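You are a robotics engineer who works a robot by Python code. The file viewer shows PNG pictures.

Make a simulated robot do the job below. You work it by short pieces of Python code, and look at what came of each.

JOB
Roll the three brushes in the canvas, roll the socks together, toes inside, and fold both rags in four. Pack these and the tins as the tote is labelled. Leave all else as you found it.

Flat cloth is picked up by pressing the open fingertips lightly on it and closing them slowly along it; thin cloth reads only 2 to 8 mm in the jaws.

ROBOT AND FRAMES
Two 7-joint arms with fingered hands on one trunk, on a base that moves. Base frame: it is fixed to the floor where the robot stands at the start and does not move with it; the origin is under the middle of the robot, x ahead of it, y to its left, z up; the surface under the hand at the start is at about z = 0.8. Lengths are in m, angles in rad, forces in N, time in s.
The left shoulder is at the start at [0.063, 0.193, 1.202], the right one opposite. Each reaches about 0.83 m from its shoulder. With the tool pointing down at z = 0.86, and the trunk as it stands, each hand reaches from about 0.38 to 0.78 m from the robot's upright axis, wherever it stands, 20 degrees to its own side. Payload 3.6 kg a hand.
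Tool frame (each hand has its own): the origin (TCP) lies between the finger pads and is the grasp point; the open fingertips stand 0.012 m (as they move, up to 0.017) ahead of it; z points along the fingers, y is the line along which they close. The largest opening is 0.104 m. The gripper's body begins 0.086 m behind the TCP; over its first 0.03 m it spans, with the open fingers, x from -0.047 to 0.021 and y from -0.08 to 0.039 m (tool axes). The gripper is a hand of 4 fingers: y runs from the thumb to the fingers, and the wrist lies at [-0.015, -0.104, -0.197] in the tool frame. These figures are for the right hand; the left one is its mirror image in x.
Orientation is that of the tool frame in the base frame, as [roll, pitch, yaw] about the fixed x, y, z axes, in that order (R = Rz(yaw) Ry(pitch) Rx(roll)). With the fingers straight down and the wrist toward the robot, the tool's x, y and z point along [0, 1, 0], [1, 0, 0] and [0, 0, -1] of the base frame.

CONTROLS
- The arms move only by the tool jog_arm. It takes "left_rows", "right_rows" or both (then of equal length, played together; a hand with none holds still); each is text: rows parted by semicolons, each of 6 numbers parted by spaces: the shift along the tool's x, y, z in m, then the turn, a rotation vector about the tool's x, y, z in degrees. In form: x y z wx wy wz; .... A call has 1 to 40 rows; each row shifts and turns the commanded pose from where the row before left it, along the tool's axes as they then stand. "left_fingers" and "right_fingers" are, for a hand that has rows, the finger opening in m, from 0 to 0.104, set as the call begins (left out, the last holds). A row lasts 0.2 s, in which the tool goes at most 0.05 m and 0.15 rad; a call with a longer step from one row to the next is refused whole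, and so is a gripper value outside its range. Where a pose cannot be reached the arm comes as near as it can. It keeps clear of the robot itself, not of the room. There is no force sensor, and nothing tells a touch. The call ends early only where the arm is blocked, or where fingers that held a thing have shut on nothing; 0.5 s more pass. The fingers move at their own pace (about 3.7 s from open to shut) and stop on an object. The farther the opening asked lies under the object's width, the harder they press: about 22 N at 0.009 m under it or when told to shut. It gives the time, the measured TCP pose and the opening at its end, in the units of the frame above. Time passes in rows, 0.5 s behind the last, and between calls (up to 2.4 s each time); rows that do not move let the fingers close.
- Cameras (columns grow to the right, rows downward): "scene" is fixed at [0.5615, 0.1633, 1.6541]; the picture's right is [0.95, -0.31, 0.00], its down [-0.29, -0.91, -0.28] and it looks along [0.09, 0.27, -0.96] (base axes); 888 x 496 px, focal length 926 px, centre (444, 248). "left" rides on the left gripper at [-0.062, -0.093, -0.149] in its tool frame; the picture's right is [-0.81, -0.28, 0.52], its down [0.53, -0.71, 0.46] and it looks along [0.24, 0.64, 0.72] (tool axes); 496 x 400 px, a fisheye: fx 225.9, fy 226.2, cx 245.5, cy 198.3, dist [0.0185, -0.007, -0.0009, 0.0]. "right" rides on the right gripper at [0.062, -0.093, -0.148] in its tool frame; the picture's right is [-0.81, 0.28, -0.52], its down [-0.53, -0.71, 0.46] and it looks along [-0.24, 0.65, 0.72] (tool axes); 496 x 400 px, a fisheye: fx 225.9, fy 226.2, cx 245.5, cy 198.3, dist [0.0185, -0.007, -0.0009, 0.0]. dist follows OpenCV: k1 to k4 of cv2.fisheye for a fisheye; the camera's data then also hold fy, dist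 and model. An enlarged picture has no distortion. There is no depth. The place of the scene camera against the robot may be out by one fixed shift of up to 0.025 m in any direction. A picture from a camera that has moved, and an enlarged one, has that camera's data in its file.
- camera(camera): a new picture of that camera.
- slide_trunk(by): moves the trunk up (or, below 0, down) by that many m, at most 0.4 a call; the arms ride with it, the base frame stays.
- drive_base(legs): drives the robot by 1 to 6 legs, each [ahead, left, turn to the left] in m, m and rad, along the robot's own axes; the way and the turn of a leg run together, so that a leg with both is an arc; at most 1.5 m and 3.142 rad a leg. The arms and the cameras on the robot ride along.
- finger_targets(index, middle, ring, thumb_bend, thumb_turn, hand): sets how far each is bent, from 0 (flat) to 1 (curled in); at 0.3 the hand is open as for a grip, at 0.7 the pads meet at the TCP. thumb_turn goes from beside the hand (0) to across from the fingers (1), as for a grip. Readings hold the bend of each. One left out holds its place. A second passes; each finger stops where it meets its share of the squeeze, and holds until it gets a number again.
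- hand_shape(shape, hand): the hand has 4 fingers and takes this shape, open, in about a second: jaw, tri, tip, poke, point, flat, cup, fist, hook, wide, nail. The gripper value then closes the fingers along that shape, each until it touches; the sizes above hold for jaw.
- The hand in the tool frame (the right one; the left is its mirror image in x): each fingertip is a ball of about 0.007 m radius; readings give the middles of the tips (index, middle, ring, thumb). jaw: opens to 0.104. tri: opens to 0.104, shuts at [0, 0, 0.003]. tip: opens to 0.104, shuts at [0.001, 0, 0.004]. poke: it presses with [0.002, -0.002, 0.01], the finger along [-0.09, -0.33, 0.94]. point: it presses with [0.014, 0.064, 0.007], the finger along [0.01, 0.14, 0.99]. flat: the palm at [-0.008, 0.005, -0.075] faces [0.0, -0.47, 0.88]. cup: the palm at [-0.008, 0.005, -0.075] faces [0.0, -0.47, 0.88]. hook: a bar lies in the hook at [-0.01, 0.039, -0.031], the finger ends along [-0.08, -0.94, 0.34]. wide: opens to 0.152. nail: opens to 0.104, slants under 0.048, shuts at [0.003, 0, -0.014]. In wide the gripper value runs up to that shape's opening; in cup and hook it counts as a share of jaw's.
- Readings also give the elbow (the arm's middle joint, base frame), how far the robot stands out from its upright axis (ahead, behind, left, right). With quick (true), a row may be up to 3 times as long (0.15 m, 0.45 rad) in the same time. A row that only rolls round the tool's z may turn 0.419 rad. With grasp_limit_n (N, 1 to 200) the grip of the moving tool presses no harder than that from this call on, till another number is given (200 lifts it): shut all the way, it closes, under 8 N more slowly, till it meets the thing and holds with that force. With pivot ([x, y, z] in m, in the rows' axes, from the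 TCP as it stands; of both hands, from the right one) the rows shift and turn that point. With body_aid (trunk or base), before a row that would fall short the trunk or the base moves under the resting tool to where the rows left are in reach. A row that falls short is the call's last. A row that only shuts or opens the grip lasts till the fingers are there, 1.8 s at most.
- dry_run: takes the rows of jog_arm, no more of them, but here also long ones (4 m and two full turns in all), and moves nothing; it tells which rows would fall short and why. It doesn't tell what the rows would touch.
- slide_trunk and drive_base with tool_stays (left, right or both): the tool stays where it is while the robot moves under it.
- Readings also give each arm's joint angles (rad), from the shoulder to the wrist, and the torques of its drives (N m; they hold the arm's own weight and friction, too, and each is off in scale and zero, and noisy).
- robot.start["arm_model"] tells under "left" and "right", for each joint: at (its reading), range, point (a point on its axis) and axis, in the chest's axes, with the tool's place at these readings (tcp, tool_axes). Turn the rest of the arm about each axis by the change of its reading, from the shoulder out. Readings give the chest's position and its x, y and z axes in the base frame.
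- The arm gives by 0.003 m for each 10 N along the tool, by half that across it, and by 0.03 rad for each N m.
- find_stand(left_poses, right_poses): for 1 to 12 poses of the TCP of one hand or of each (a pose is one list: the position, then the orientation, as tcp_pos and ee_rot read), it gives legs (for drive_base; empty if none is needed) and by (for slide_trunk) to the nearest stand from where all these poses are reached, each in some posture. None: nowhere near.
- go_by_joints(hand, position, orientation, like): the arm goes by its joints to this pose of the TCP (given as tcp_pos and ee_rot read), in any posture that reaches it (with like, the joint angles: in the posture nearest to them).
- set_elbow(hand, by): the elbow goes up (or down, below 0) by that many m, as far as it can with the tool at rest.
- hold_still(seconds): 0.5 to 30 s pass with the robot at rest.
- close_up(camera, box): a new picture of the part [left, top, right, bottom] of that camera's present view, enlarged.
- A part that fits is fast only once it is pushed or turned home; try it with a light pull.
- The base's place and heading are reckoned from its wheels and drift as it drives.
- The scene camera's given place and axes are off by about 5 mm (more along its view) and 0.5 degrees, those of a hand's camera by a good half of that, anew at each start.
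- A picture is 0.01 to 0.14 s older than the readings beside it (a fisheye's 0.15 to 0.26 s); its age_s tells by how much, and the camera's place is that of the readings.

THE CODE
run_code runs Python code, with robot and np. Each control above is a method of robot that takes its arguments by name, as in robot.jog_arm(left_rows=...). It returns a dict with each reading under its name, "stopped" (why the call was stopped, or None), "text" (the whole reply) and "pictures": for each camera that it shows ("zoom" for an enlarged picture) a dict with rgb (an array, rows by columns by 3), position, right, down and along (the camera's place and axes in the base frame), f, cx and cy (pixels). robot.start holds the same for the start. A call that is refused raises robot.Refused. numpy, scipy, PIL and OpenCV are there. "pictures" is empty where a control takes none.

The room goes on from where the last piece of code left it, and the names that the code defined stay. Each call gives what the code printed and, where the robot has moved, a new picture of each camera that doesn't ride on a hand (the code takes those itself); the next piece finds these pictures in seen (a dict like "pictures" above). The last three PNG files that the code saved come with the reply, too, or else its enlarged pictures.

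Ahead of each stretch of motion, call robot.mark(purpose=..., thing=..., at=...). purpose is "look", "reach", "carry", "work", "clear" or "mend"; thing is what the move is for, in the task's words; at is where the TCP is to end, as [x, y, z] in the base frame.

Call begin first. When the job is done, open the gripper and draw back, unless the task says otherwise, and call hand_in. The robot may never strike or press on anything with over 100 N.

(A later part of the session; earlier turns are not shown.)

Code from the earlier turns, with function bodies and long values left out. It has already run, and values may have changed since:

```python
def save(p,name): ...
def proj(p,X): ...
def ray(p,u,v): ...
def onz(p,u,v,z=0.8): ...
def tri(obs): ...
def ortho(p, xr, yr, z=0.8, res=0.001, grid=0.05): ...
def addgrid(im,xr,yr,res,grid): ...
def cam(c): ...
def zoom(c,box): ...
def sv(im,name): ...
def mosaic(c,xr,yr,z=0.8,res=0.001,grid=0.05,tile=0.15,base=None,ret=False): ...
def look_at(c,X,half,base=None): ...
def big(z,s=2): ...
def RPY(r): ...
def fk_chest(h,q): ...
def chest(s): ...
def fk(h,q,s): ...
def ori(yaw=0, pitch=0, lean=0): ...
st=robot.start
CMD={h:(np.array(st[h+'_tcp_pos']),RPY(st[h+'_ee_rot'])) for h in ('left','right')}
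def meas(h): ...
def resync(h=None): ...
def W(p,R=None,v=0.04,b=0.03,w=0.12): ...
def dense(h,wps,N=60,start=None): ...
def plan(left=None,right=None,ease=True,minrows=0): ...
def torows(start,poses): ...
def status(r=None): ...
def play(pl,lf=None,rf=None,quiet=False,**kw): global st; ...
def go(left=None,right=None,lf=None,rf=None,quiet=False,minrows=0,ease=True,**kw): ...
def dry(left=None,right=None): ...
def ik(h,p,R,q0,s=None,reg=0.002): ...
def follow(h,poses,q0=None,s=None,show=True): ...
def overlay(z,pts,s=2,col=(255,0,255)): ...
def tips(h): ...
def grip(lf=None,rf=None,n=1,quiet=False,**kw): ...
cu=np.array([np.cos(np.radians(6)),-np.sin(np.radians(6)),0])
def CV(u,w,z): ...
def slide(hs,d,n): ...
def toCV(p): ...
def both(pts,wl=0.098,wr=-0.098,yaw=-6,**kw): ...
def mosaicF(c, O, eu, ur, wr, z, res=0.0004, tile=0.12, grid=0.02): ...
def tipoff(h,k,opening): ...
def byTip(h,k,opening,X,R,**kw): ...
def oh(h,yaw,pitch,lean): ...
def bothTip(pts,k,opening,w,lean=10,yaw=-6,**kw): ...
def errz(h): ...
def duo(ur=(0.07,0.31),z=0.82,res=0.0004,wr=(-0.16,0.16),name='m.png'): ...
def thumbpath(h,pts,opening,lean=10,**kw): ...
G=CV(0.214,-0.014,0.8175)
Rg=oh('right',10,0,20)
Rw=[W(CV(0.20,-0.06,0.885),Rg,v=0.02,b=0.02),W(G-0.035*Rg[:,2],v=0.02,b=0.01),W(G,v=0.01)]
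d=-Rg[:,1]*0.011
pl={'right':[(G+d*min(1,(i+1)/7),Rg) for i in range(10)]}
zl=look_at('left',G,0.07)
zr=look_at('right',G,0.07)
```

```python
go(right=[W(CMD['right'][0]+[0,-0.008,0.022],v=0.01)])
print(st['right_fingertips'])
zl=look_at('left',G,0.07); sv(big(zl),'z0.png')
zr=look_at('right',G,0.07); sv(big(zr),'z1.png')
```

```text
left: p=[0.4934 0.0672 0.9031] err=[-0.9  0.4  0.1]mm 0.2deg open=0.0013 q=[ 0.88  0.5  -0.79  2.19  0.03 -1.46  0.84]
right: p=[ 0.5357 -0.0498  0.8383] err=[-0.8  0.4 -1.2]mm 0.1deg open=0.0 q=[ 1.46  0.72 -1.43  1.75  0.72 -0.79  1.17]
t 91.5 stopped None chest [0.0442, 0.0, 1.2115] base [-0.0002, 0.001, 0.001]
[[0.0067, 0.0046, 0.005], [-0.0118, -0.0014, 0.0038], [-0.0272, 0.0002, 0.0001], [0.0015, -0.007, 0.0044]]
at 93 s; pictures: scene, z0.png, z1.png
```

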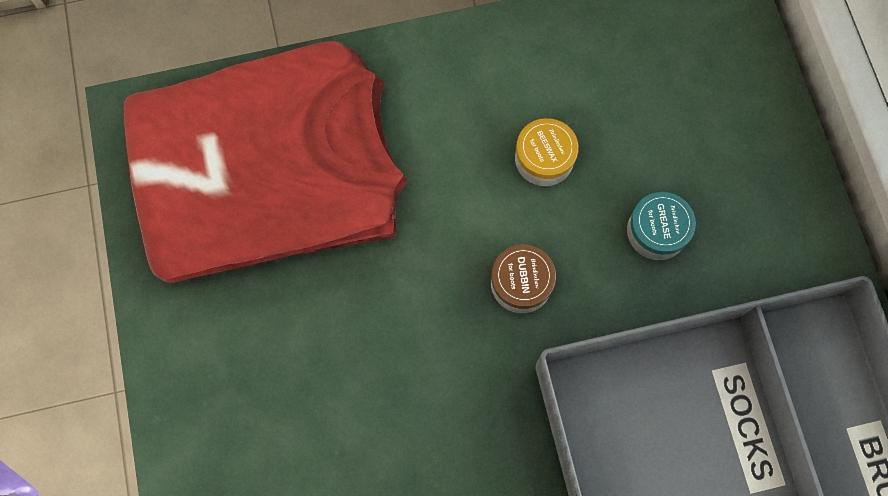

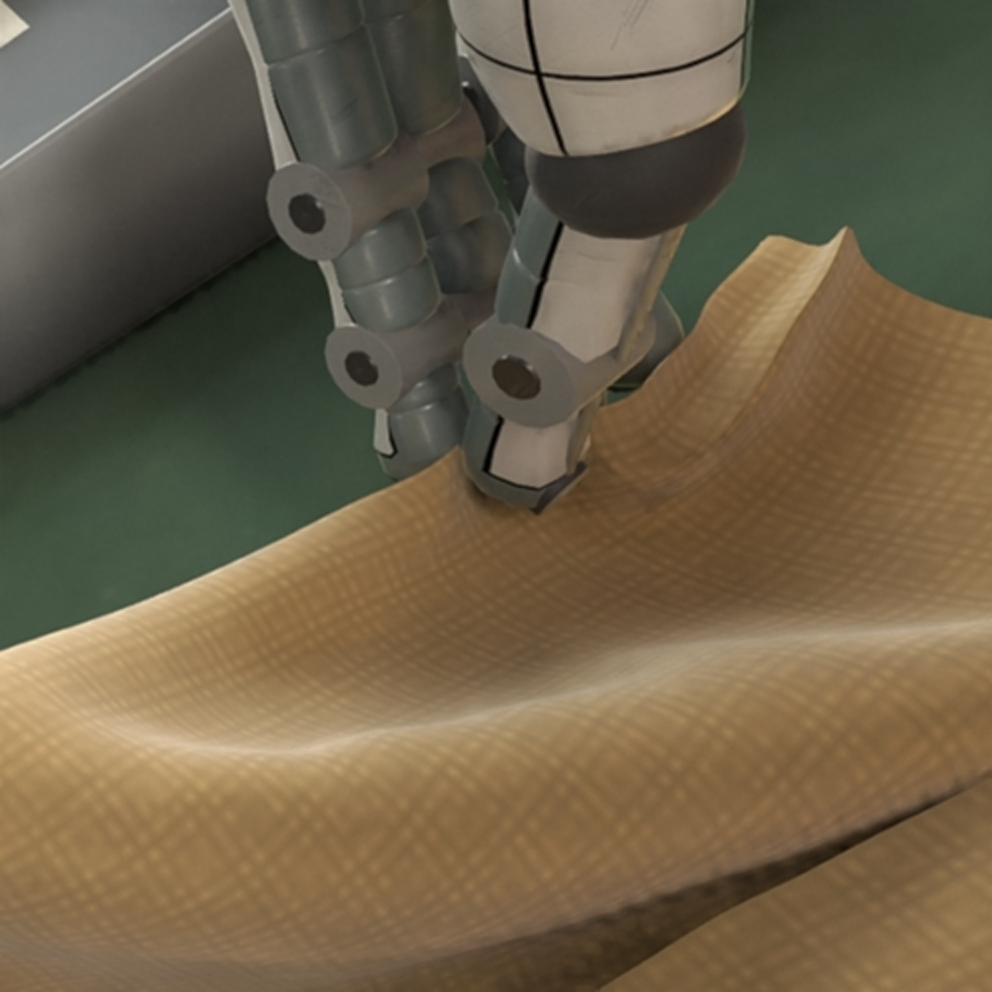

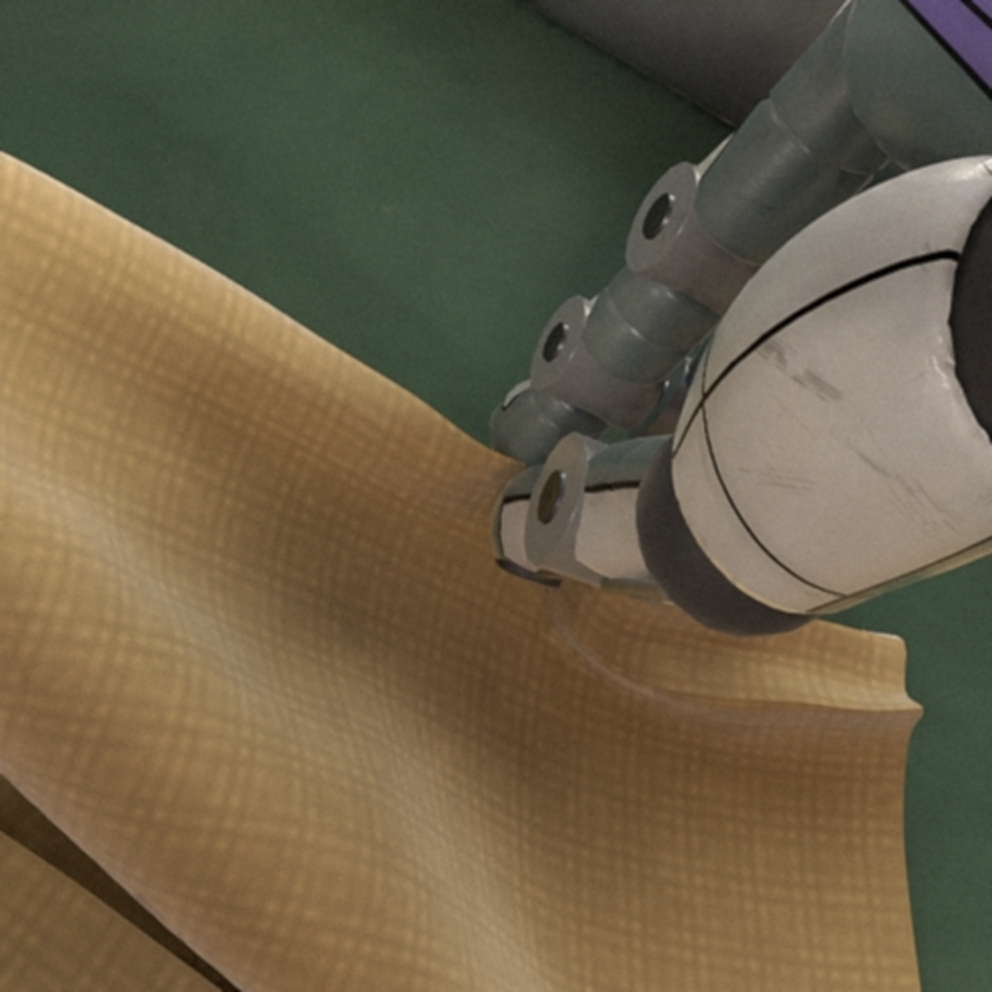

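```python
robot.mark(purpose='work',thing='canvas',at=CV(0.044,-0.058,0.832).tolist())
go(right=[W(CV(0.185,-0.045,0.875),oh('right',2,8,20),v=0.018,b=0.02),W(CV(0.152,-0.056,0.90),oh('right',-6,15,18),v=0.018)],quiet=True)
pts=[(0.112,0.905,18),(0.072,0.885,20),(0.05,0.855,20)]
L=[W(CV(u,0.087,z),oh('left',-6,th,0),v=0.015,b=0.02) for u,z,th in pts]
R=[W(CV(u+0.004,-0.056,z),oh('right',-6,th,18),v=0.015,b=0.02) for u,z,th in pts]
r=dry(L,R)
zl=look_at('left',CV(0.14,-0.0,0.86),0.09); sv(big(zl),'z0.png')
zr=look_at('right',CV(0.14,-0.0,0.86),0.09); sv(big(zr),'z1.png')
```

```text
every row is in reach
left fingertips at the last pose, as now bent (base frame): [[0.402, 0.069, 0.854], [0.4, 0.088, 0.854], [0.399, 0.105, 0.855], [0.391, 0.077, 0.852]]
right fingertips at the last pose, as now bent (base frame): [[0.39, -0.059, 0.854], [0.385, -0.075, 0.848], [0.383, -0.091, 0.846], [0.379, -0.063, 0.85]]
at 95 s; pictures: scene, z0.png, z1.png
```

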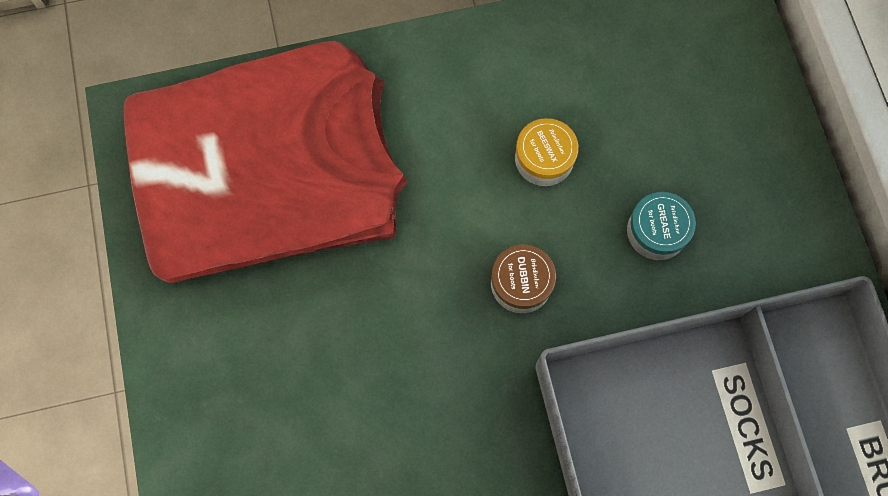

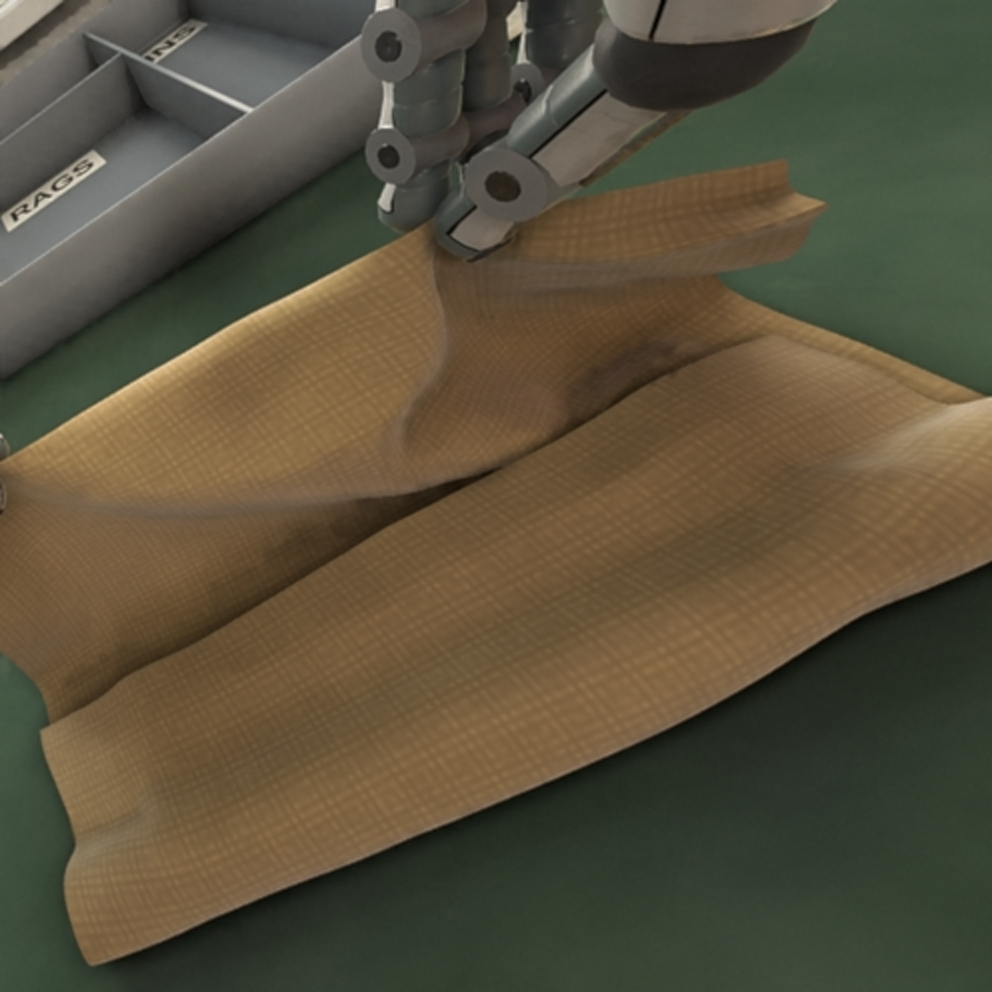

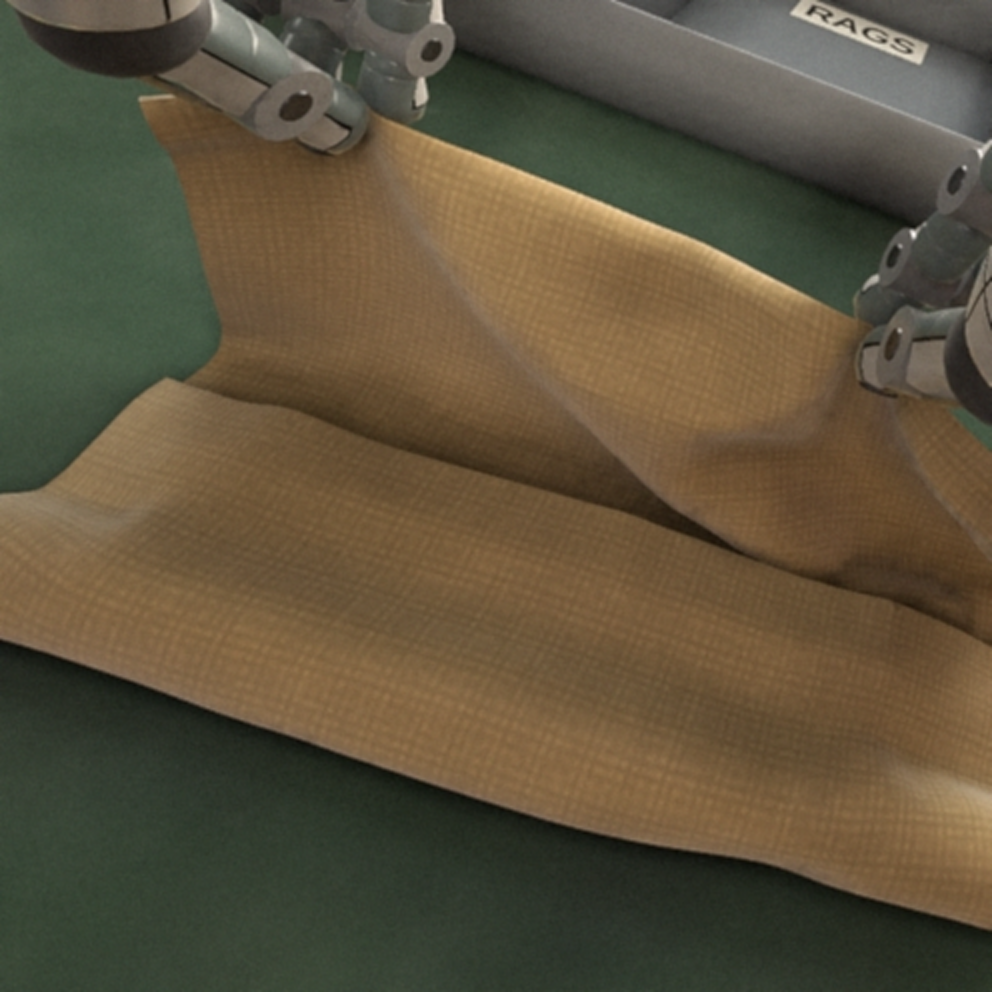

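```python
L=[W(CV(u,0.087,z),oh('left',-6,th,0),v=0.015,b=0.02) for u,z,th in [(0.112,0.905,18),(0.072,0.883,20),(0.048,0.848,20)]]
R=[W(CV(u,-0.064,z),oh('right',-6,th,16),v=0.015,b=0.02) for u,z,th in [(0.112,0.922,18),(0.062,0.895,20),(0.034,0.852,20)]]
r=dry(L,R)
if 'every row' in r['text']:
    go(L,R)
    zl=look_at('left',CV(0.08,-0.0,0.83),0.10); sv(big(zl),'z0.png')
    zr=look_at('right',CV(0.08,-0.0,0.83),0.10); sv(big(zr),'z1.png')
```

```text
every row is in reach
left fingertips at the last pose, as now bent (base frame): [[0.4, 0.07, 0.847], [0.398, 0.088, 0.847], [0.397, 0.105, 0.849], [0.389, 0.077, 0.846]]
right fingertips at the last pose, as now bent (base frame): [[0.369, -0.064, 0.85], [0.364, -0.081, 0.845], [0.362, -0.097, 0.844], [0.357, -0.069, 0.847]]
left: p=[0.3914 0.0775 0.8474] err=[-1.4 -0.  -0.6]mm 0.2deg open=0.0013 q=[ 0.52  0.65 -0.92  2.39 -0.38 -1.32  1.03]
right: p=[ 0.3618 -0.0706  0.8511] err=[-1.3  0.6 -0.9]mm 0.1deg open=0.0 q=[ 0.97  0.86 -1.54  2.45 -0.47 -1.44  1.77]
t 98.0 stopped None chest [0.0445, 0.0, 1.2109] base [-0.0002, 0.001, 0.001]
at 99 s; pictures: scene, z0.png, z1.png
```

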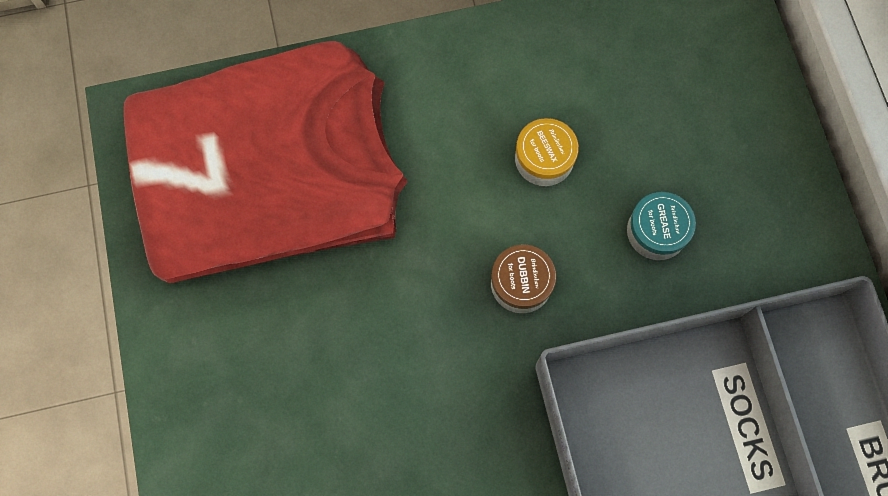

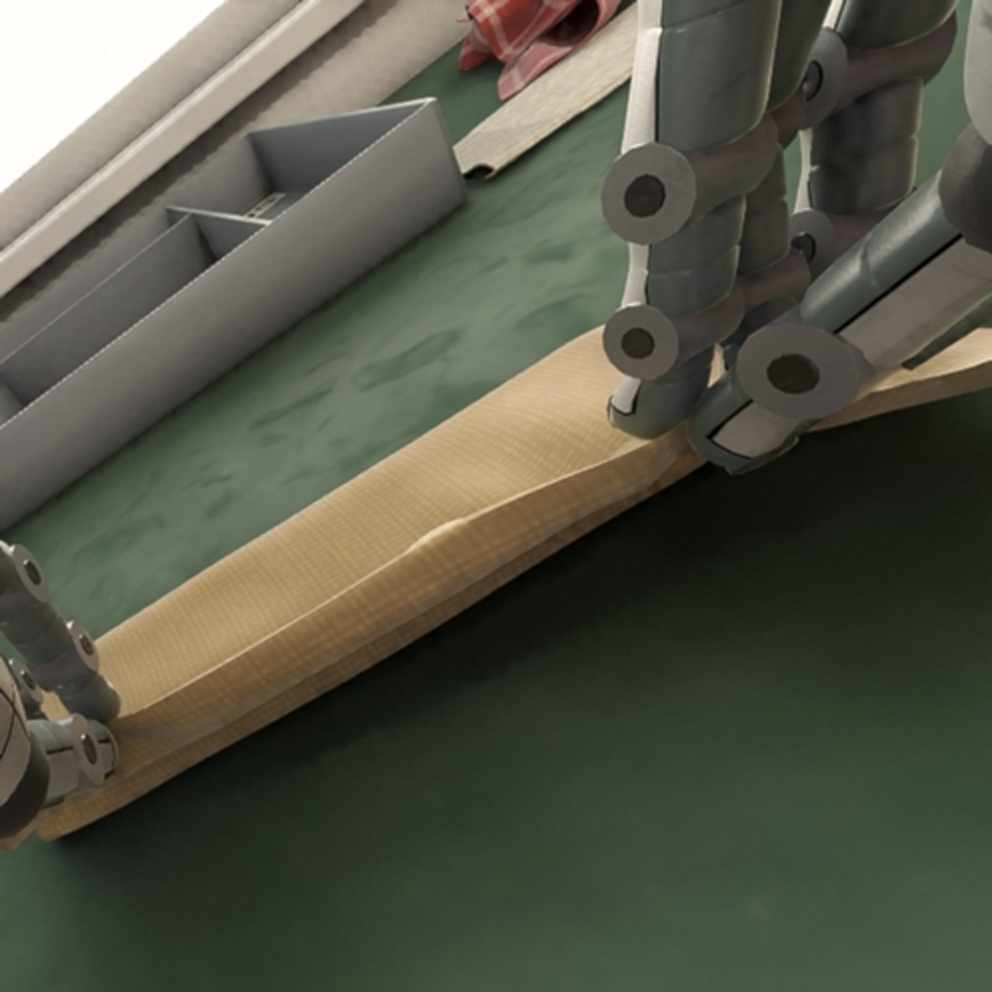

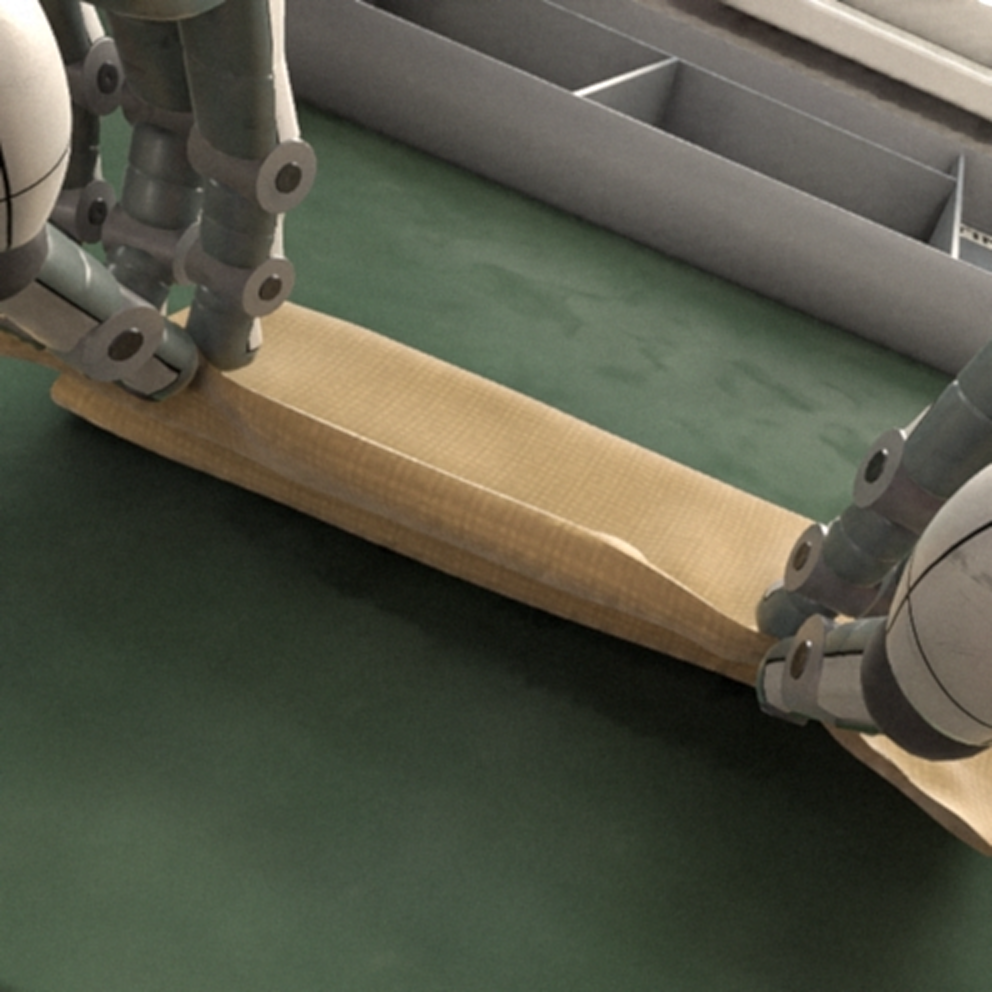

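```python
L=[W(CV(0.038,0.087,0.826),oh('left',-6,15,0),v=0.01)]
R=[W(CV(0.022,-0.066,0.826),oh('right',-6,12,12),v=0.01)]
r=dry(L,R)
if 'every row' in r['text']:
    go(L,R,quiet=True)
    robot.mark(purpose='clear',thing='canvas',at=CV(0.09,0.06,0.86).tolist())
    grip(0.03,0.03,quiet=True)
    L=[W(CV(0.038,0.085,0.852),oh('left',-6,8,5),v=0.012,b=0.012),W(CV(0.085,0.058,0.865),oh('left',-6,0,11),v=0.02)]
    R=[W(CV(0.024,-0.066,0.852),oh('right',-6,8,12),v=0.012,b=0.012),W(CV(0.085,-0.058,0.865),oh('right',-6,0,11),v=0.02)]
    go(L,R,lf=0.085,rf=0.085)
    duo((-0.02,0.18),z=0.815)
    zl=look_at('left',CV(0.07,-0.0,0.81),0.10); sv(big(zl),'z0.png')
    zr=look_at('right',CV(0.07,-0.0,0.81),0.10); sv(big(zr),'z1.png')
```

```text
every row is in reach
left fingertips at the last pose, as now bent (base frame): [[0.39, 0.071, 0.824], [0.388, 0.089, 0.825], [0.387, 0.106, 0.826], [0.378, 0.078, 0.824]]
right fingertips at the last pose, as now bent (base frame): [[0.357, -0.064, 0.823], [0.35, -0.082, 0.819], [0.349, -0.098, 0.82], [0.344, -0.069, 0.821]]
left: p=[0.426  0.044  0.8651] err=[-0.6 -0.8  0.1]mm 0.1deg open=0.0855 q=[ 0.79  0.52 -0.76  2.24  0.29 -1.5   0.93]
right: p=[ 0.4135 -0.0699  0.8645] err=[-1.   0.7 -0.5]mm 0.4deg open=0.0846 q=[ 1.23  0.78 -1.31  2.32  0.32 -1.49  1.58]
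t 105.9 stopped None chest [0.0444, 0.0, 1.2112] base [-0.0002, 0.001, 0.001]
at 106 s; pictures: scene, m.png, z0.png, z1.png
```

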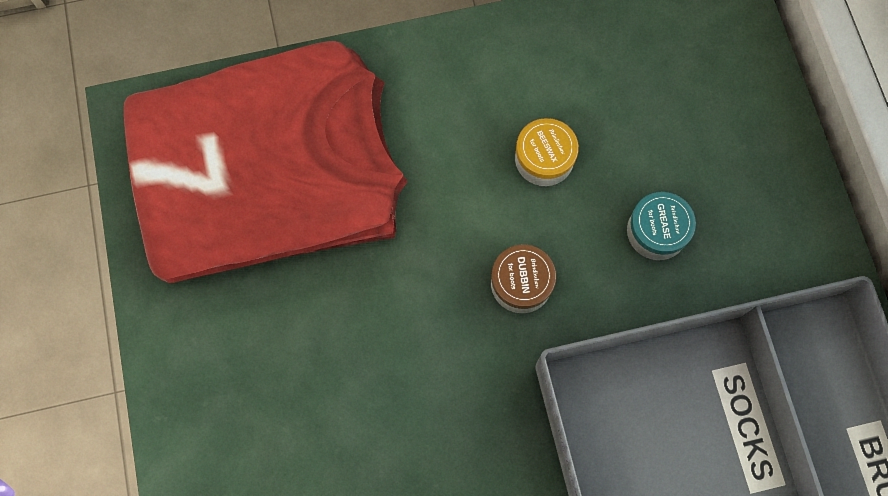

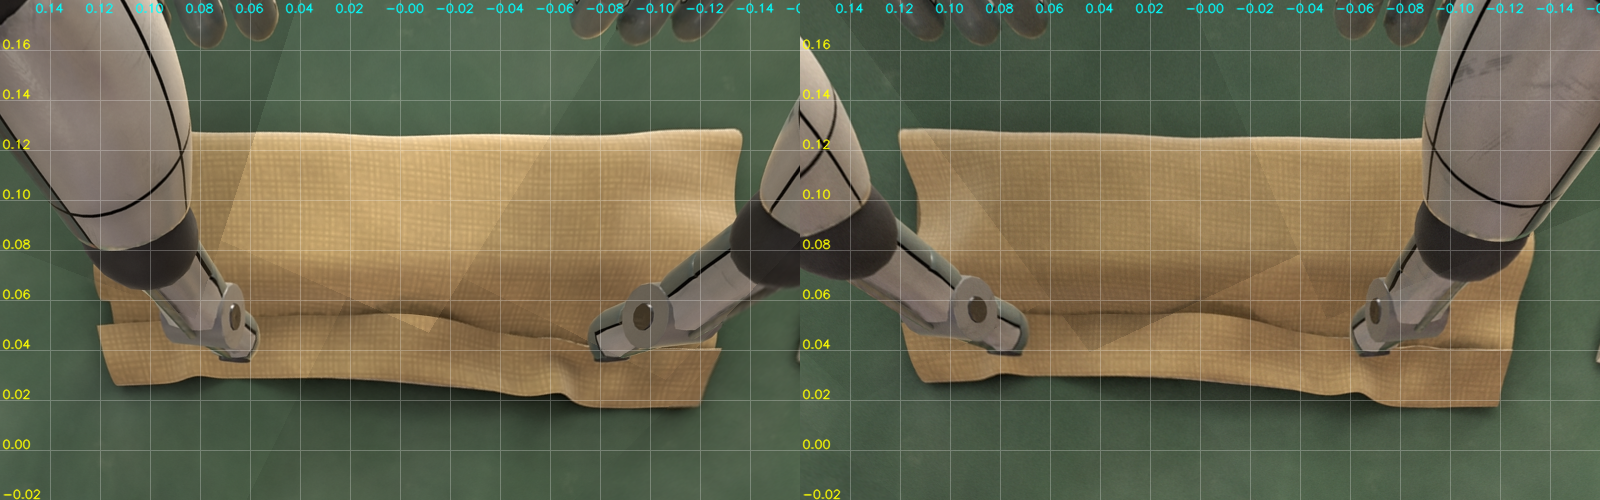

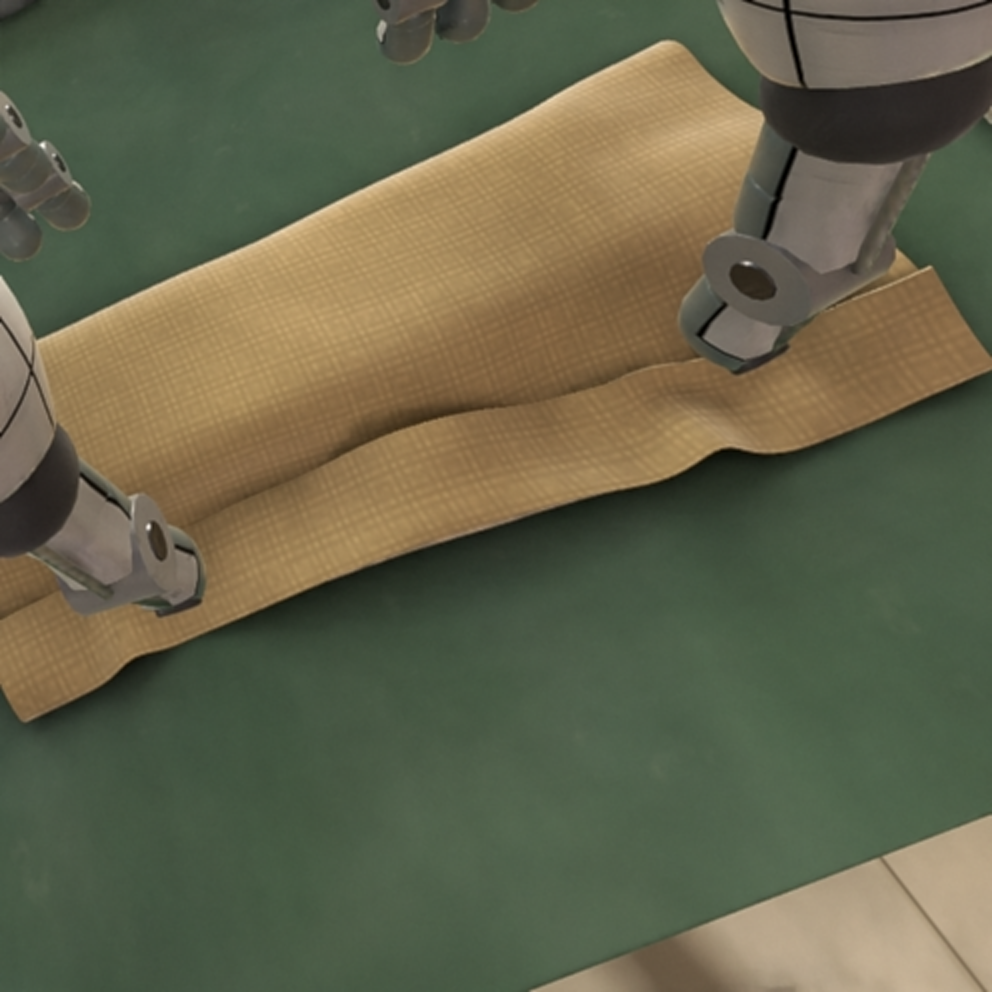

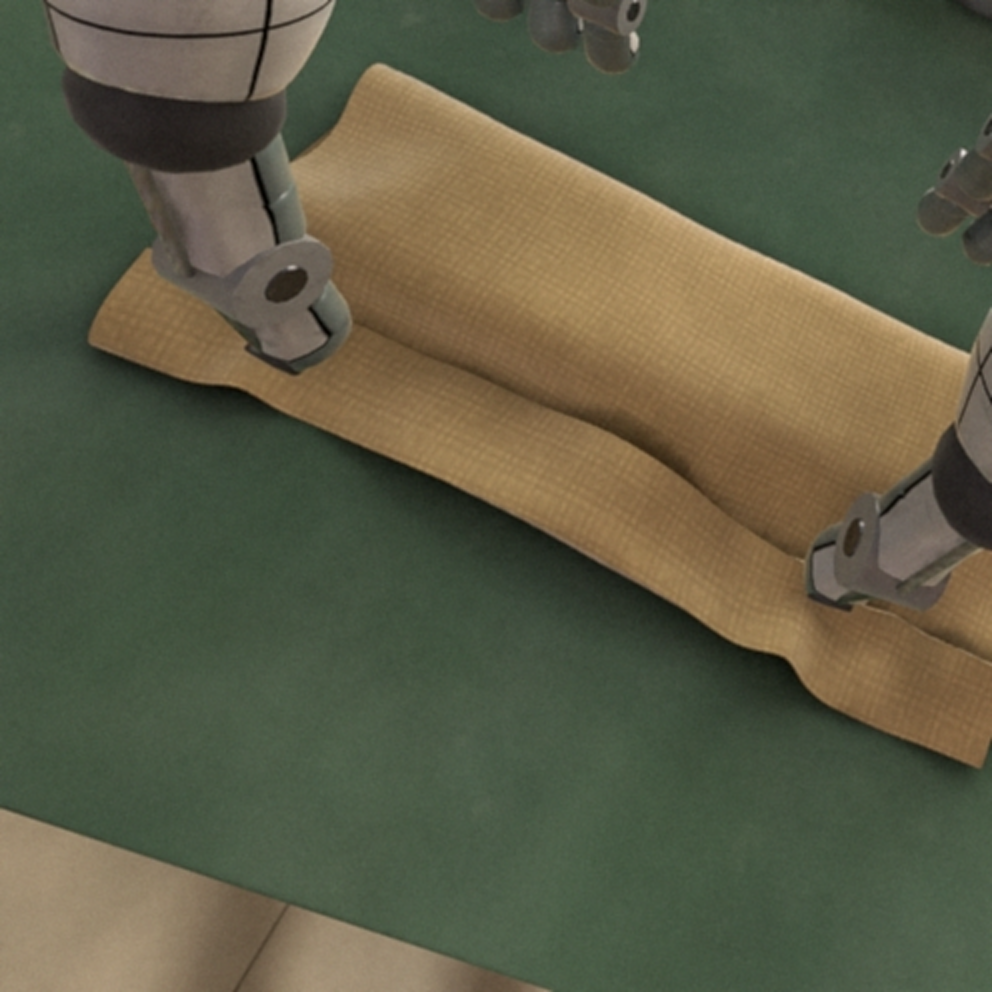

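```python
robot.mark(purpose='work',thing='canvas',at=CV(0.075,0.058,0.818).tolist())
L=thumbpath('left',[(0.066,0.05,0.838,3),(0.0625,0.05,0.822,3),(0.0605,0.05,0.8118,3)],0.104,lean=13,v=0.011,b=0.006)
R=thumbpath('right',[(0.064,-0.05,0.838,3),(0.060,-0.05,0.822,3),(0.058,-0.05,0.8118,3)],0.104,lean=13,v=0.011,b=0.006)
r=dry(L,R)
if 'every row' in r['text']:
    go(L,R,lf=0.104,rf=0.104)
    for h in CMD: print(np.array([toCV(t) for t in tips(h)]).round(4))
    zl=look_at('left',CV(0.05,-0.03,0.81),0.05); sv(big(zl),'z0.png')
    zr=look_at('right',CV(0.05,0.03,0.81),0.05); sv(big(zr),'z1.png')
```

```text
every row is in reach
left fingertips at the last pose, as now bent (base frame): [[0.508, 0.022, 0.818], [0.51, 0.038, 0.814], [0.512, 0.056, 0.814], [0.409, 0.038, 0.812]]
right fingertips at the last pose, as now bent (base frame): [[0.496, -0.065, 0.817], [0.496, -0.081, 0.813], [0.494, -0.099, 0.812], [0.396, -0.06, 0.811]]
left: p=[0.4594 0.0342 0.8176] err=[-1.   0.3 -0.2]mm 0.2deg open=0.0981 q=[ 0.76  0.49 -0.78  2.04  0.22 -1.25  0.9 ]
right: p=[ 0.4462 -0.0667  0.8176] err=[-1.1 -0.  -0.2]mm 0.3deg open=0.1029 q=[ 1.17  0.75 -1.35  2.13  0.19 -1.28  1.58]
t 108.0 stopped None chest [0.0443, 0.0, 1.2105] base [-0.0002, 0.001, 0.001]
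[[0.1758 0.0444 0.8191]
 [0.1774 0.06   0.8145]
 [0.1785 0.0777 0.8139]
 [0.0589 0.051  0.8135]]
[[ 0.1732 -0.044   0.8189]
 [ 0.1754 -0.0601  0.8144]
 [ 0.1762 -0.0778  0.8129]
 [ 0.056  -0.0514  0.8143]]
at 108 s; pictures: scene, z0.png, z1.png
```

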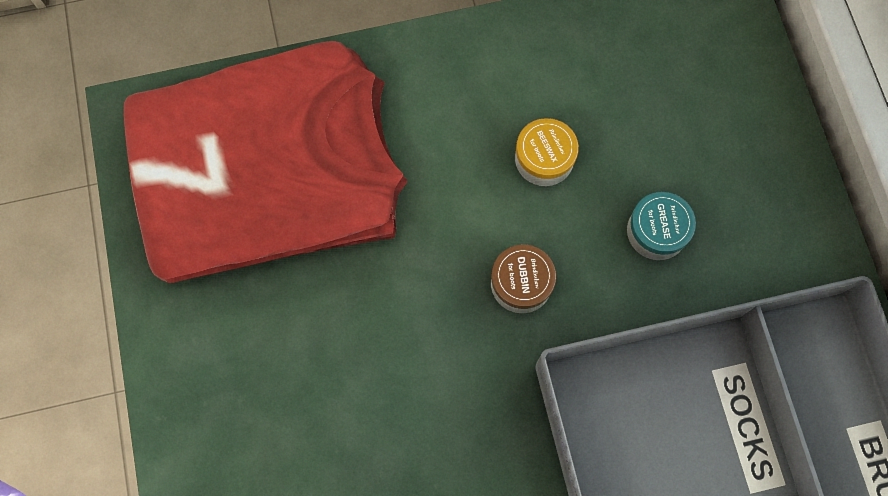

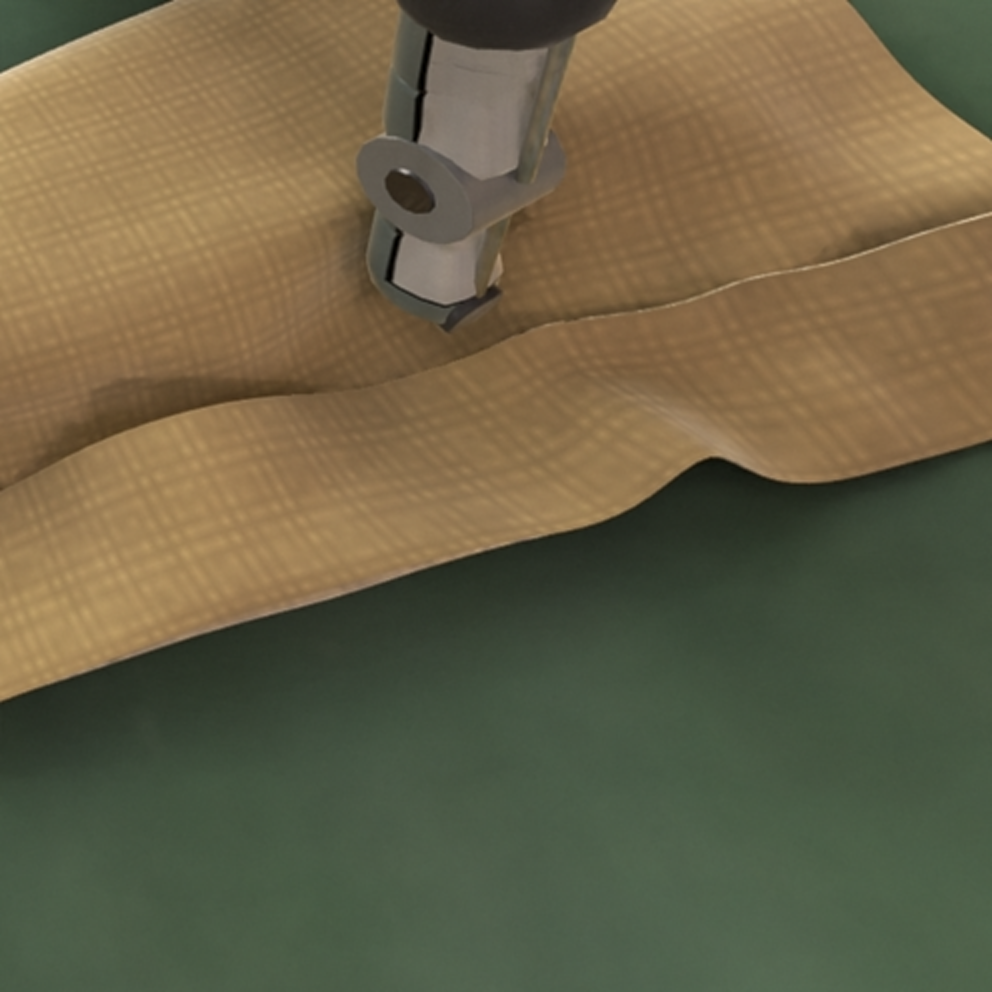

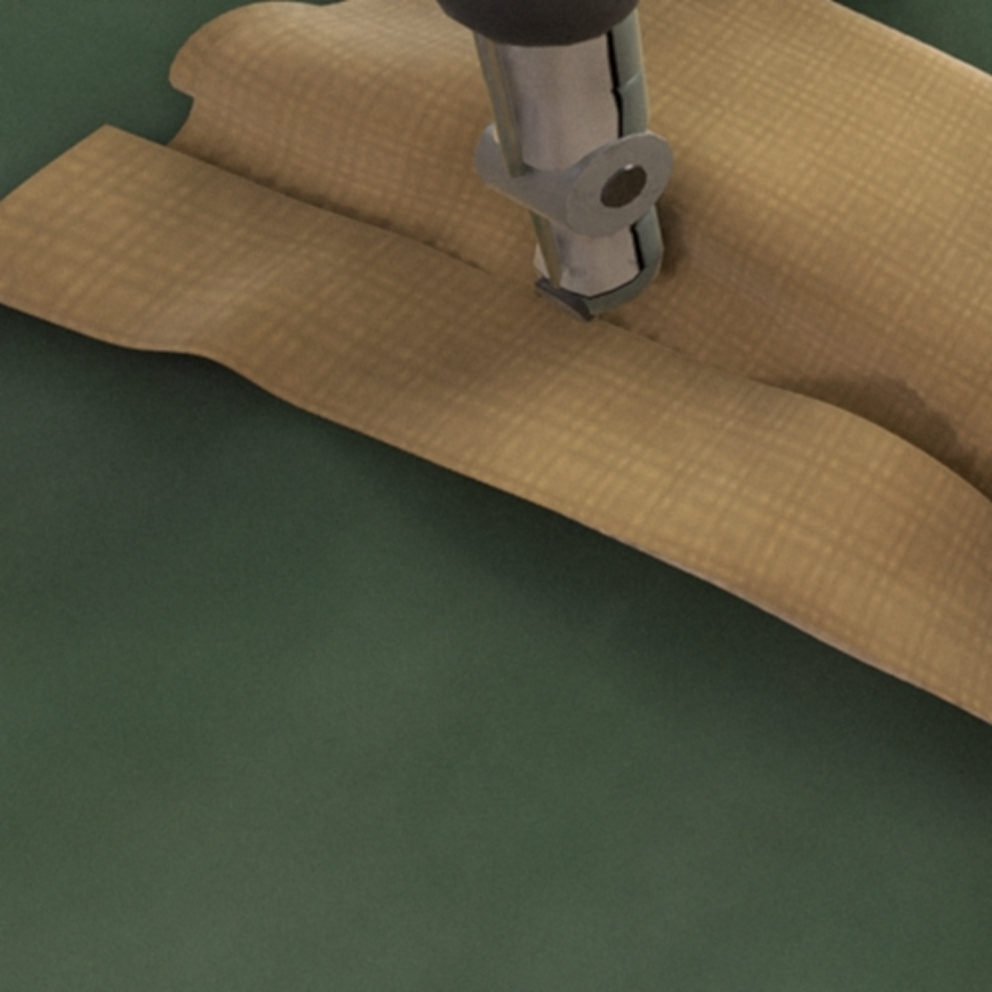

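```python
pl,pr=CMD['left'][0].copy(),CMD['right'][0].copy()
L=[W(pl+0.0025*cu+[0,0,-0.0028],oh('left',-6,4,13),v=0.004,b=0.001),W(pl-0.02*cu+[0,0,-0.0028],v=0.006)]
R=[W(pr+0.001*cu+[0,0,-0.0033],oh('right',-6,4,13),v=0.004,b=0.001),W(pr-0.02*cu+[0,0,-0.0033],v=0.006)]
go(L,R)
for h in CMD: print(np.array([toCV(t) for t in tips(h)]).round(4))
zl=look_at('left',CV(0.04,-0.02,0.81),0.07); sv(big(zl),'z0.png')
zr=look_at('right',CV(0.04,0.02,0.81),0.07); sv(big(zr),'z1.png')
```

```text
left: p=[0.4392 0.0355 0.8154] err=[-1.3 -0.5  0.4]mm 0.1deg open=0.101 q=[ 0.69  0.52 -0.78  2.11  0.16 -1.24  0.92]
right: p=[ 0.4266 -0.0639  0.8141] err=[-0.8  0.7 -0.4]mm 0.3deg open=0.1029 q=[ 1.11  0.76 -1.36  2.19  0.1  -1.32  1.62]
t 109.5 stopped None chest [0.0444, 0.0, 1.2105] base [-0.0002, 0.001, 0.001]
[[0.1556 0.0436 0.818 ]
 [0.1572 0.0592 0.8134]
 [0.1583 0.0769 0.8127]
 [0.0398 0.0492 0.8087]]
[[ 0.1535 -0.0437  0.8165]
 [ 0.1556 -0.0598  0.8119]
 [ 0.1562 -0.0775  0.8104]
 [ 0.0369 -0.0491  0.8083]]
at 110 s; pictures: scene, z0.png, z1.png
```

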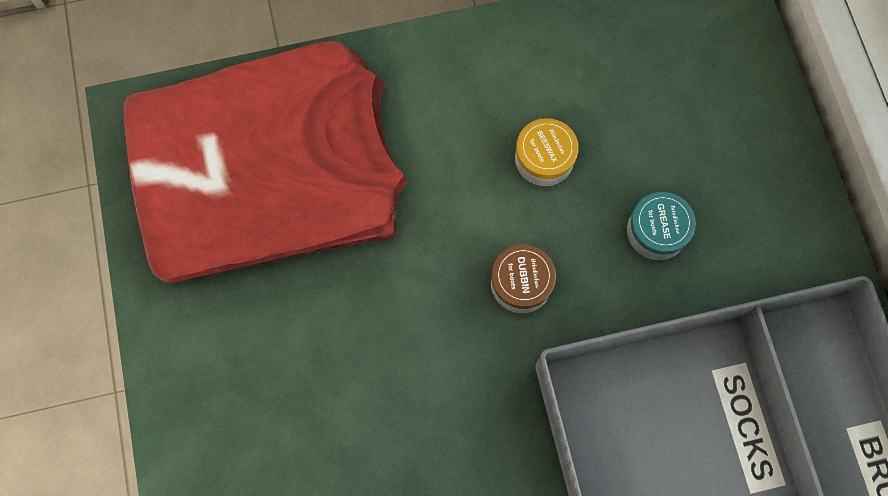

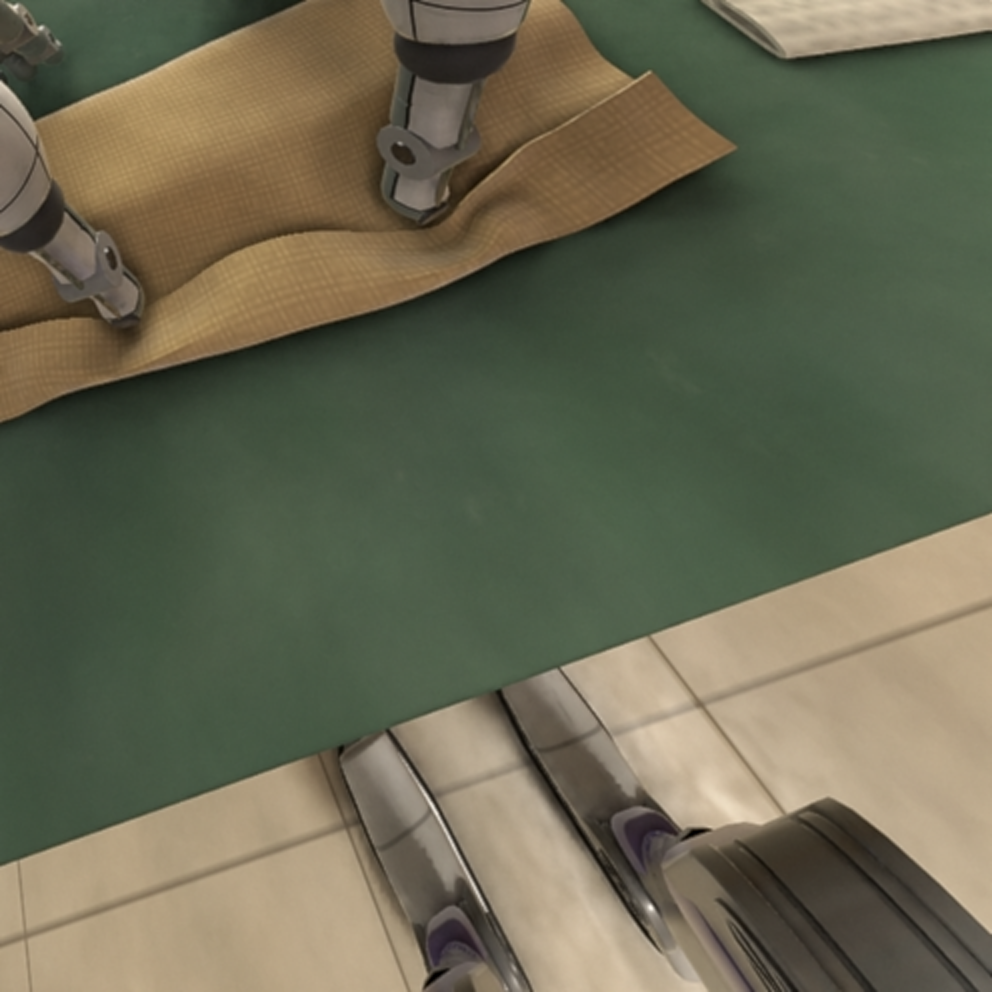

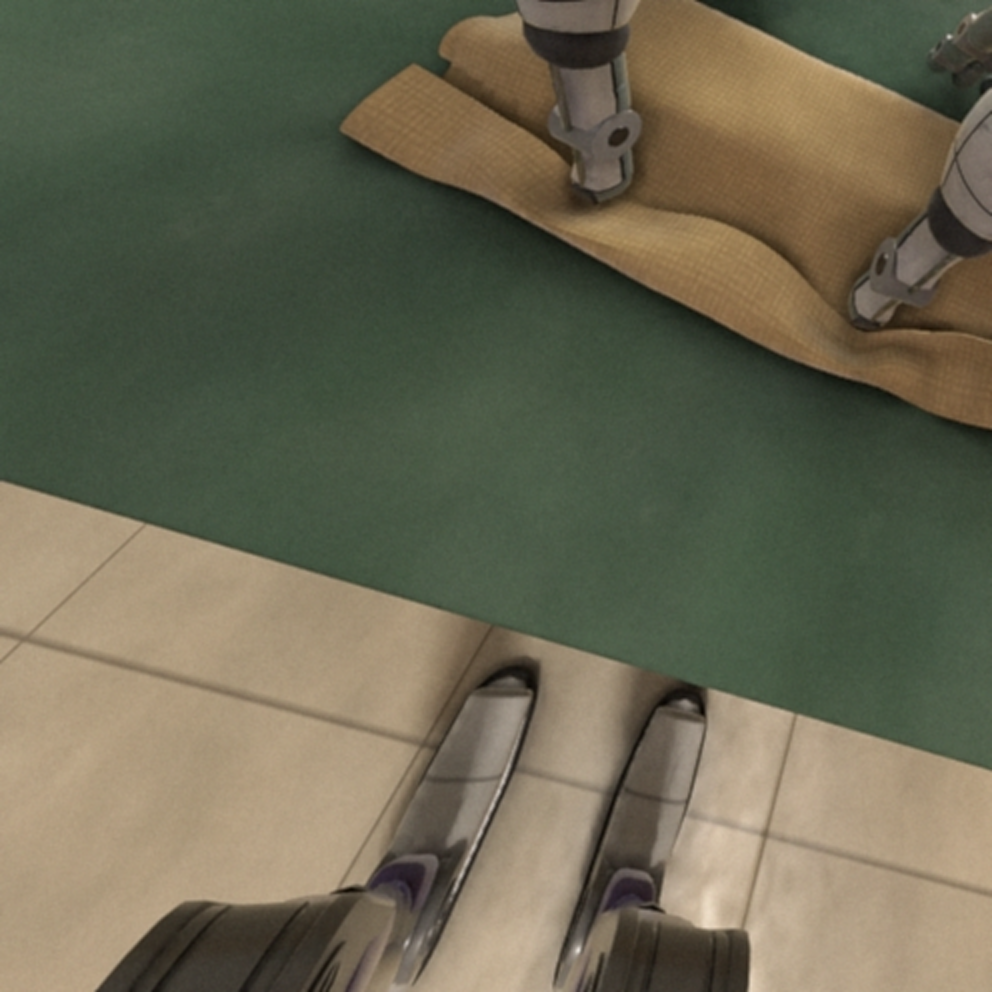

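```python
robot.mark(purpose='mend',thing='canvas',at=CV(0.075,0.0,0.818).tolist())
L=thumbpath('left',[(0.046,0.05,0.822,3),(0.056,0.03,0.832,3),(0.060,0.002,0.828,3)],0.104,lean=13,v=0.012,b=0.006)
R=thumbpath('right',[(0.043,-0.05,0.822,3),(0.054,-0.072,0.832,3),(0.056,-0.098,0.828,3)],0.104,lean=13,v=0.012,b=0.006)
r=dry(L,R)
if 'every row' in r['text']:
    go(L,R)
    for h in CMD: print(np.array([toCV(t) for t in tips(h)]).round(4))
    zl=look_at('left',CV(0.05,-0.05,0.81),0.06); sv(big(zl),'z0.png')
    zr=look_at('right',CV(0.05,0.0,0.81),0.06); sv(big(zr),'z1.png')
    duo((-0.02,0.16),z=0.812)
```

```text
every row is in reach
left fingertips at the last pose, as now bent (base frame): [[0.51, -0.026, 0.835], [0.514, -0.01, 0.831], [0.516, 0.007, 0.831], [0.395, -0.008, 0.829]]
right fingertips at the last pose, as now bent (base frame): [[0.497, -0.113, 0.835], [0.497, -0.13, 0.83], [0.497, -0.147, 0.829], [0.38, -0.107, 0.828]]
left: p=[ 0.454  -0.0144  0.834 ] err=[-0.9 -0.6 -0. ]mm 0.2deg open=0.0981 q=[ 0.8   0.36 -0.85  2.04  0.13 -1.36  0.94]
right: p=[ 0.4395 -0.1137  0.8331] err=[-0.8  0.5 -0.9]mm 0.3deg open=0.1029 q=[ 1.16  0.93 -1.31  2.22  0.24 -1.2   1.57]
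t 111.2 stopped None chest [0.0443, -0.0002, 1.2112] base [-0.0002, 0.001, 0.001]
[[ 0.1755 -0.0045  0.8357]
 [ 0.1771  0.0112  0.8311]
 [ 0.1782  0.0289  0.8304]
 [ 0.0582  0.0017  0.8286]]
[[ 0.1715 -0.0916  0.8347]
 [ 0.1737 -0.1076  0.8299]
 [ 0.1744 -0.1253  0.8284]
 [ 0.0549 -0.0975  0.8282]]
at 111 s; pictures: scene, z0.png, z1.png, m.png
```

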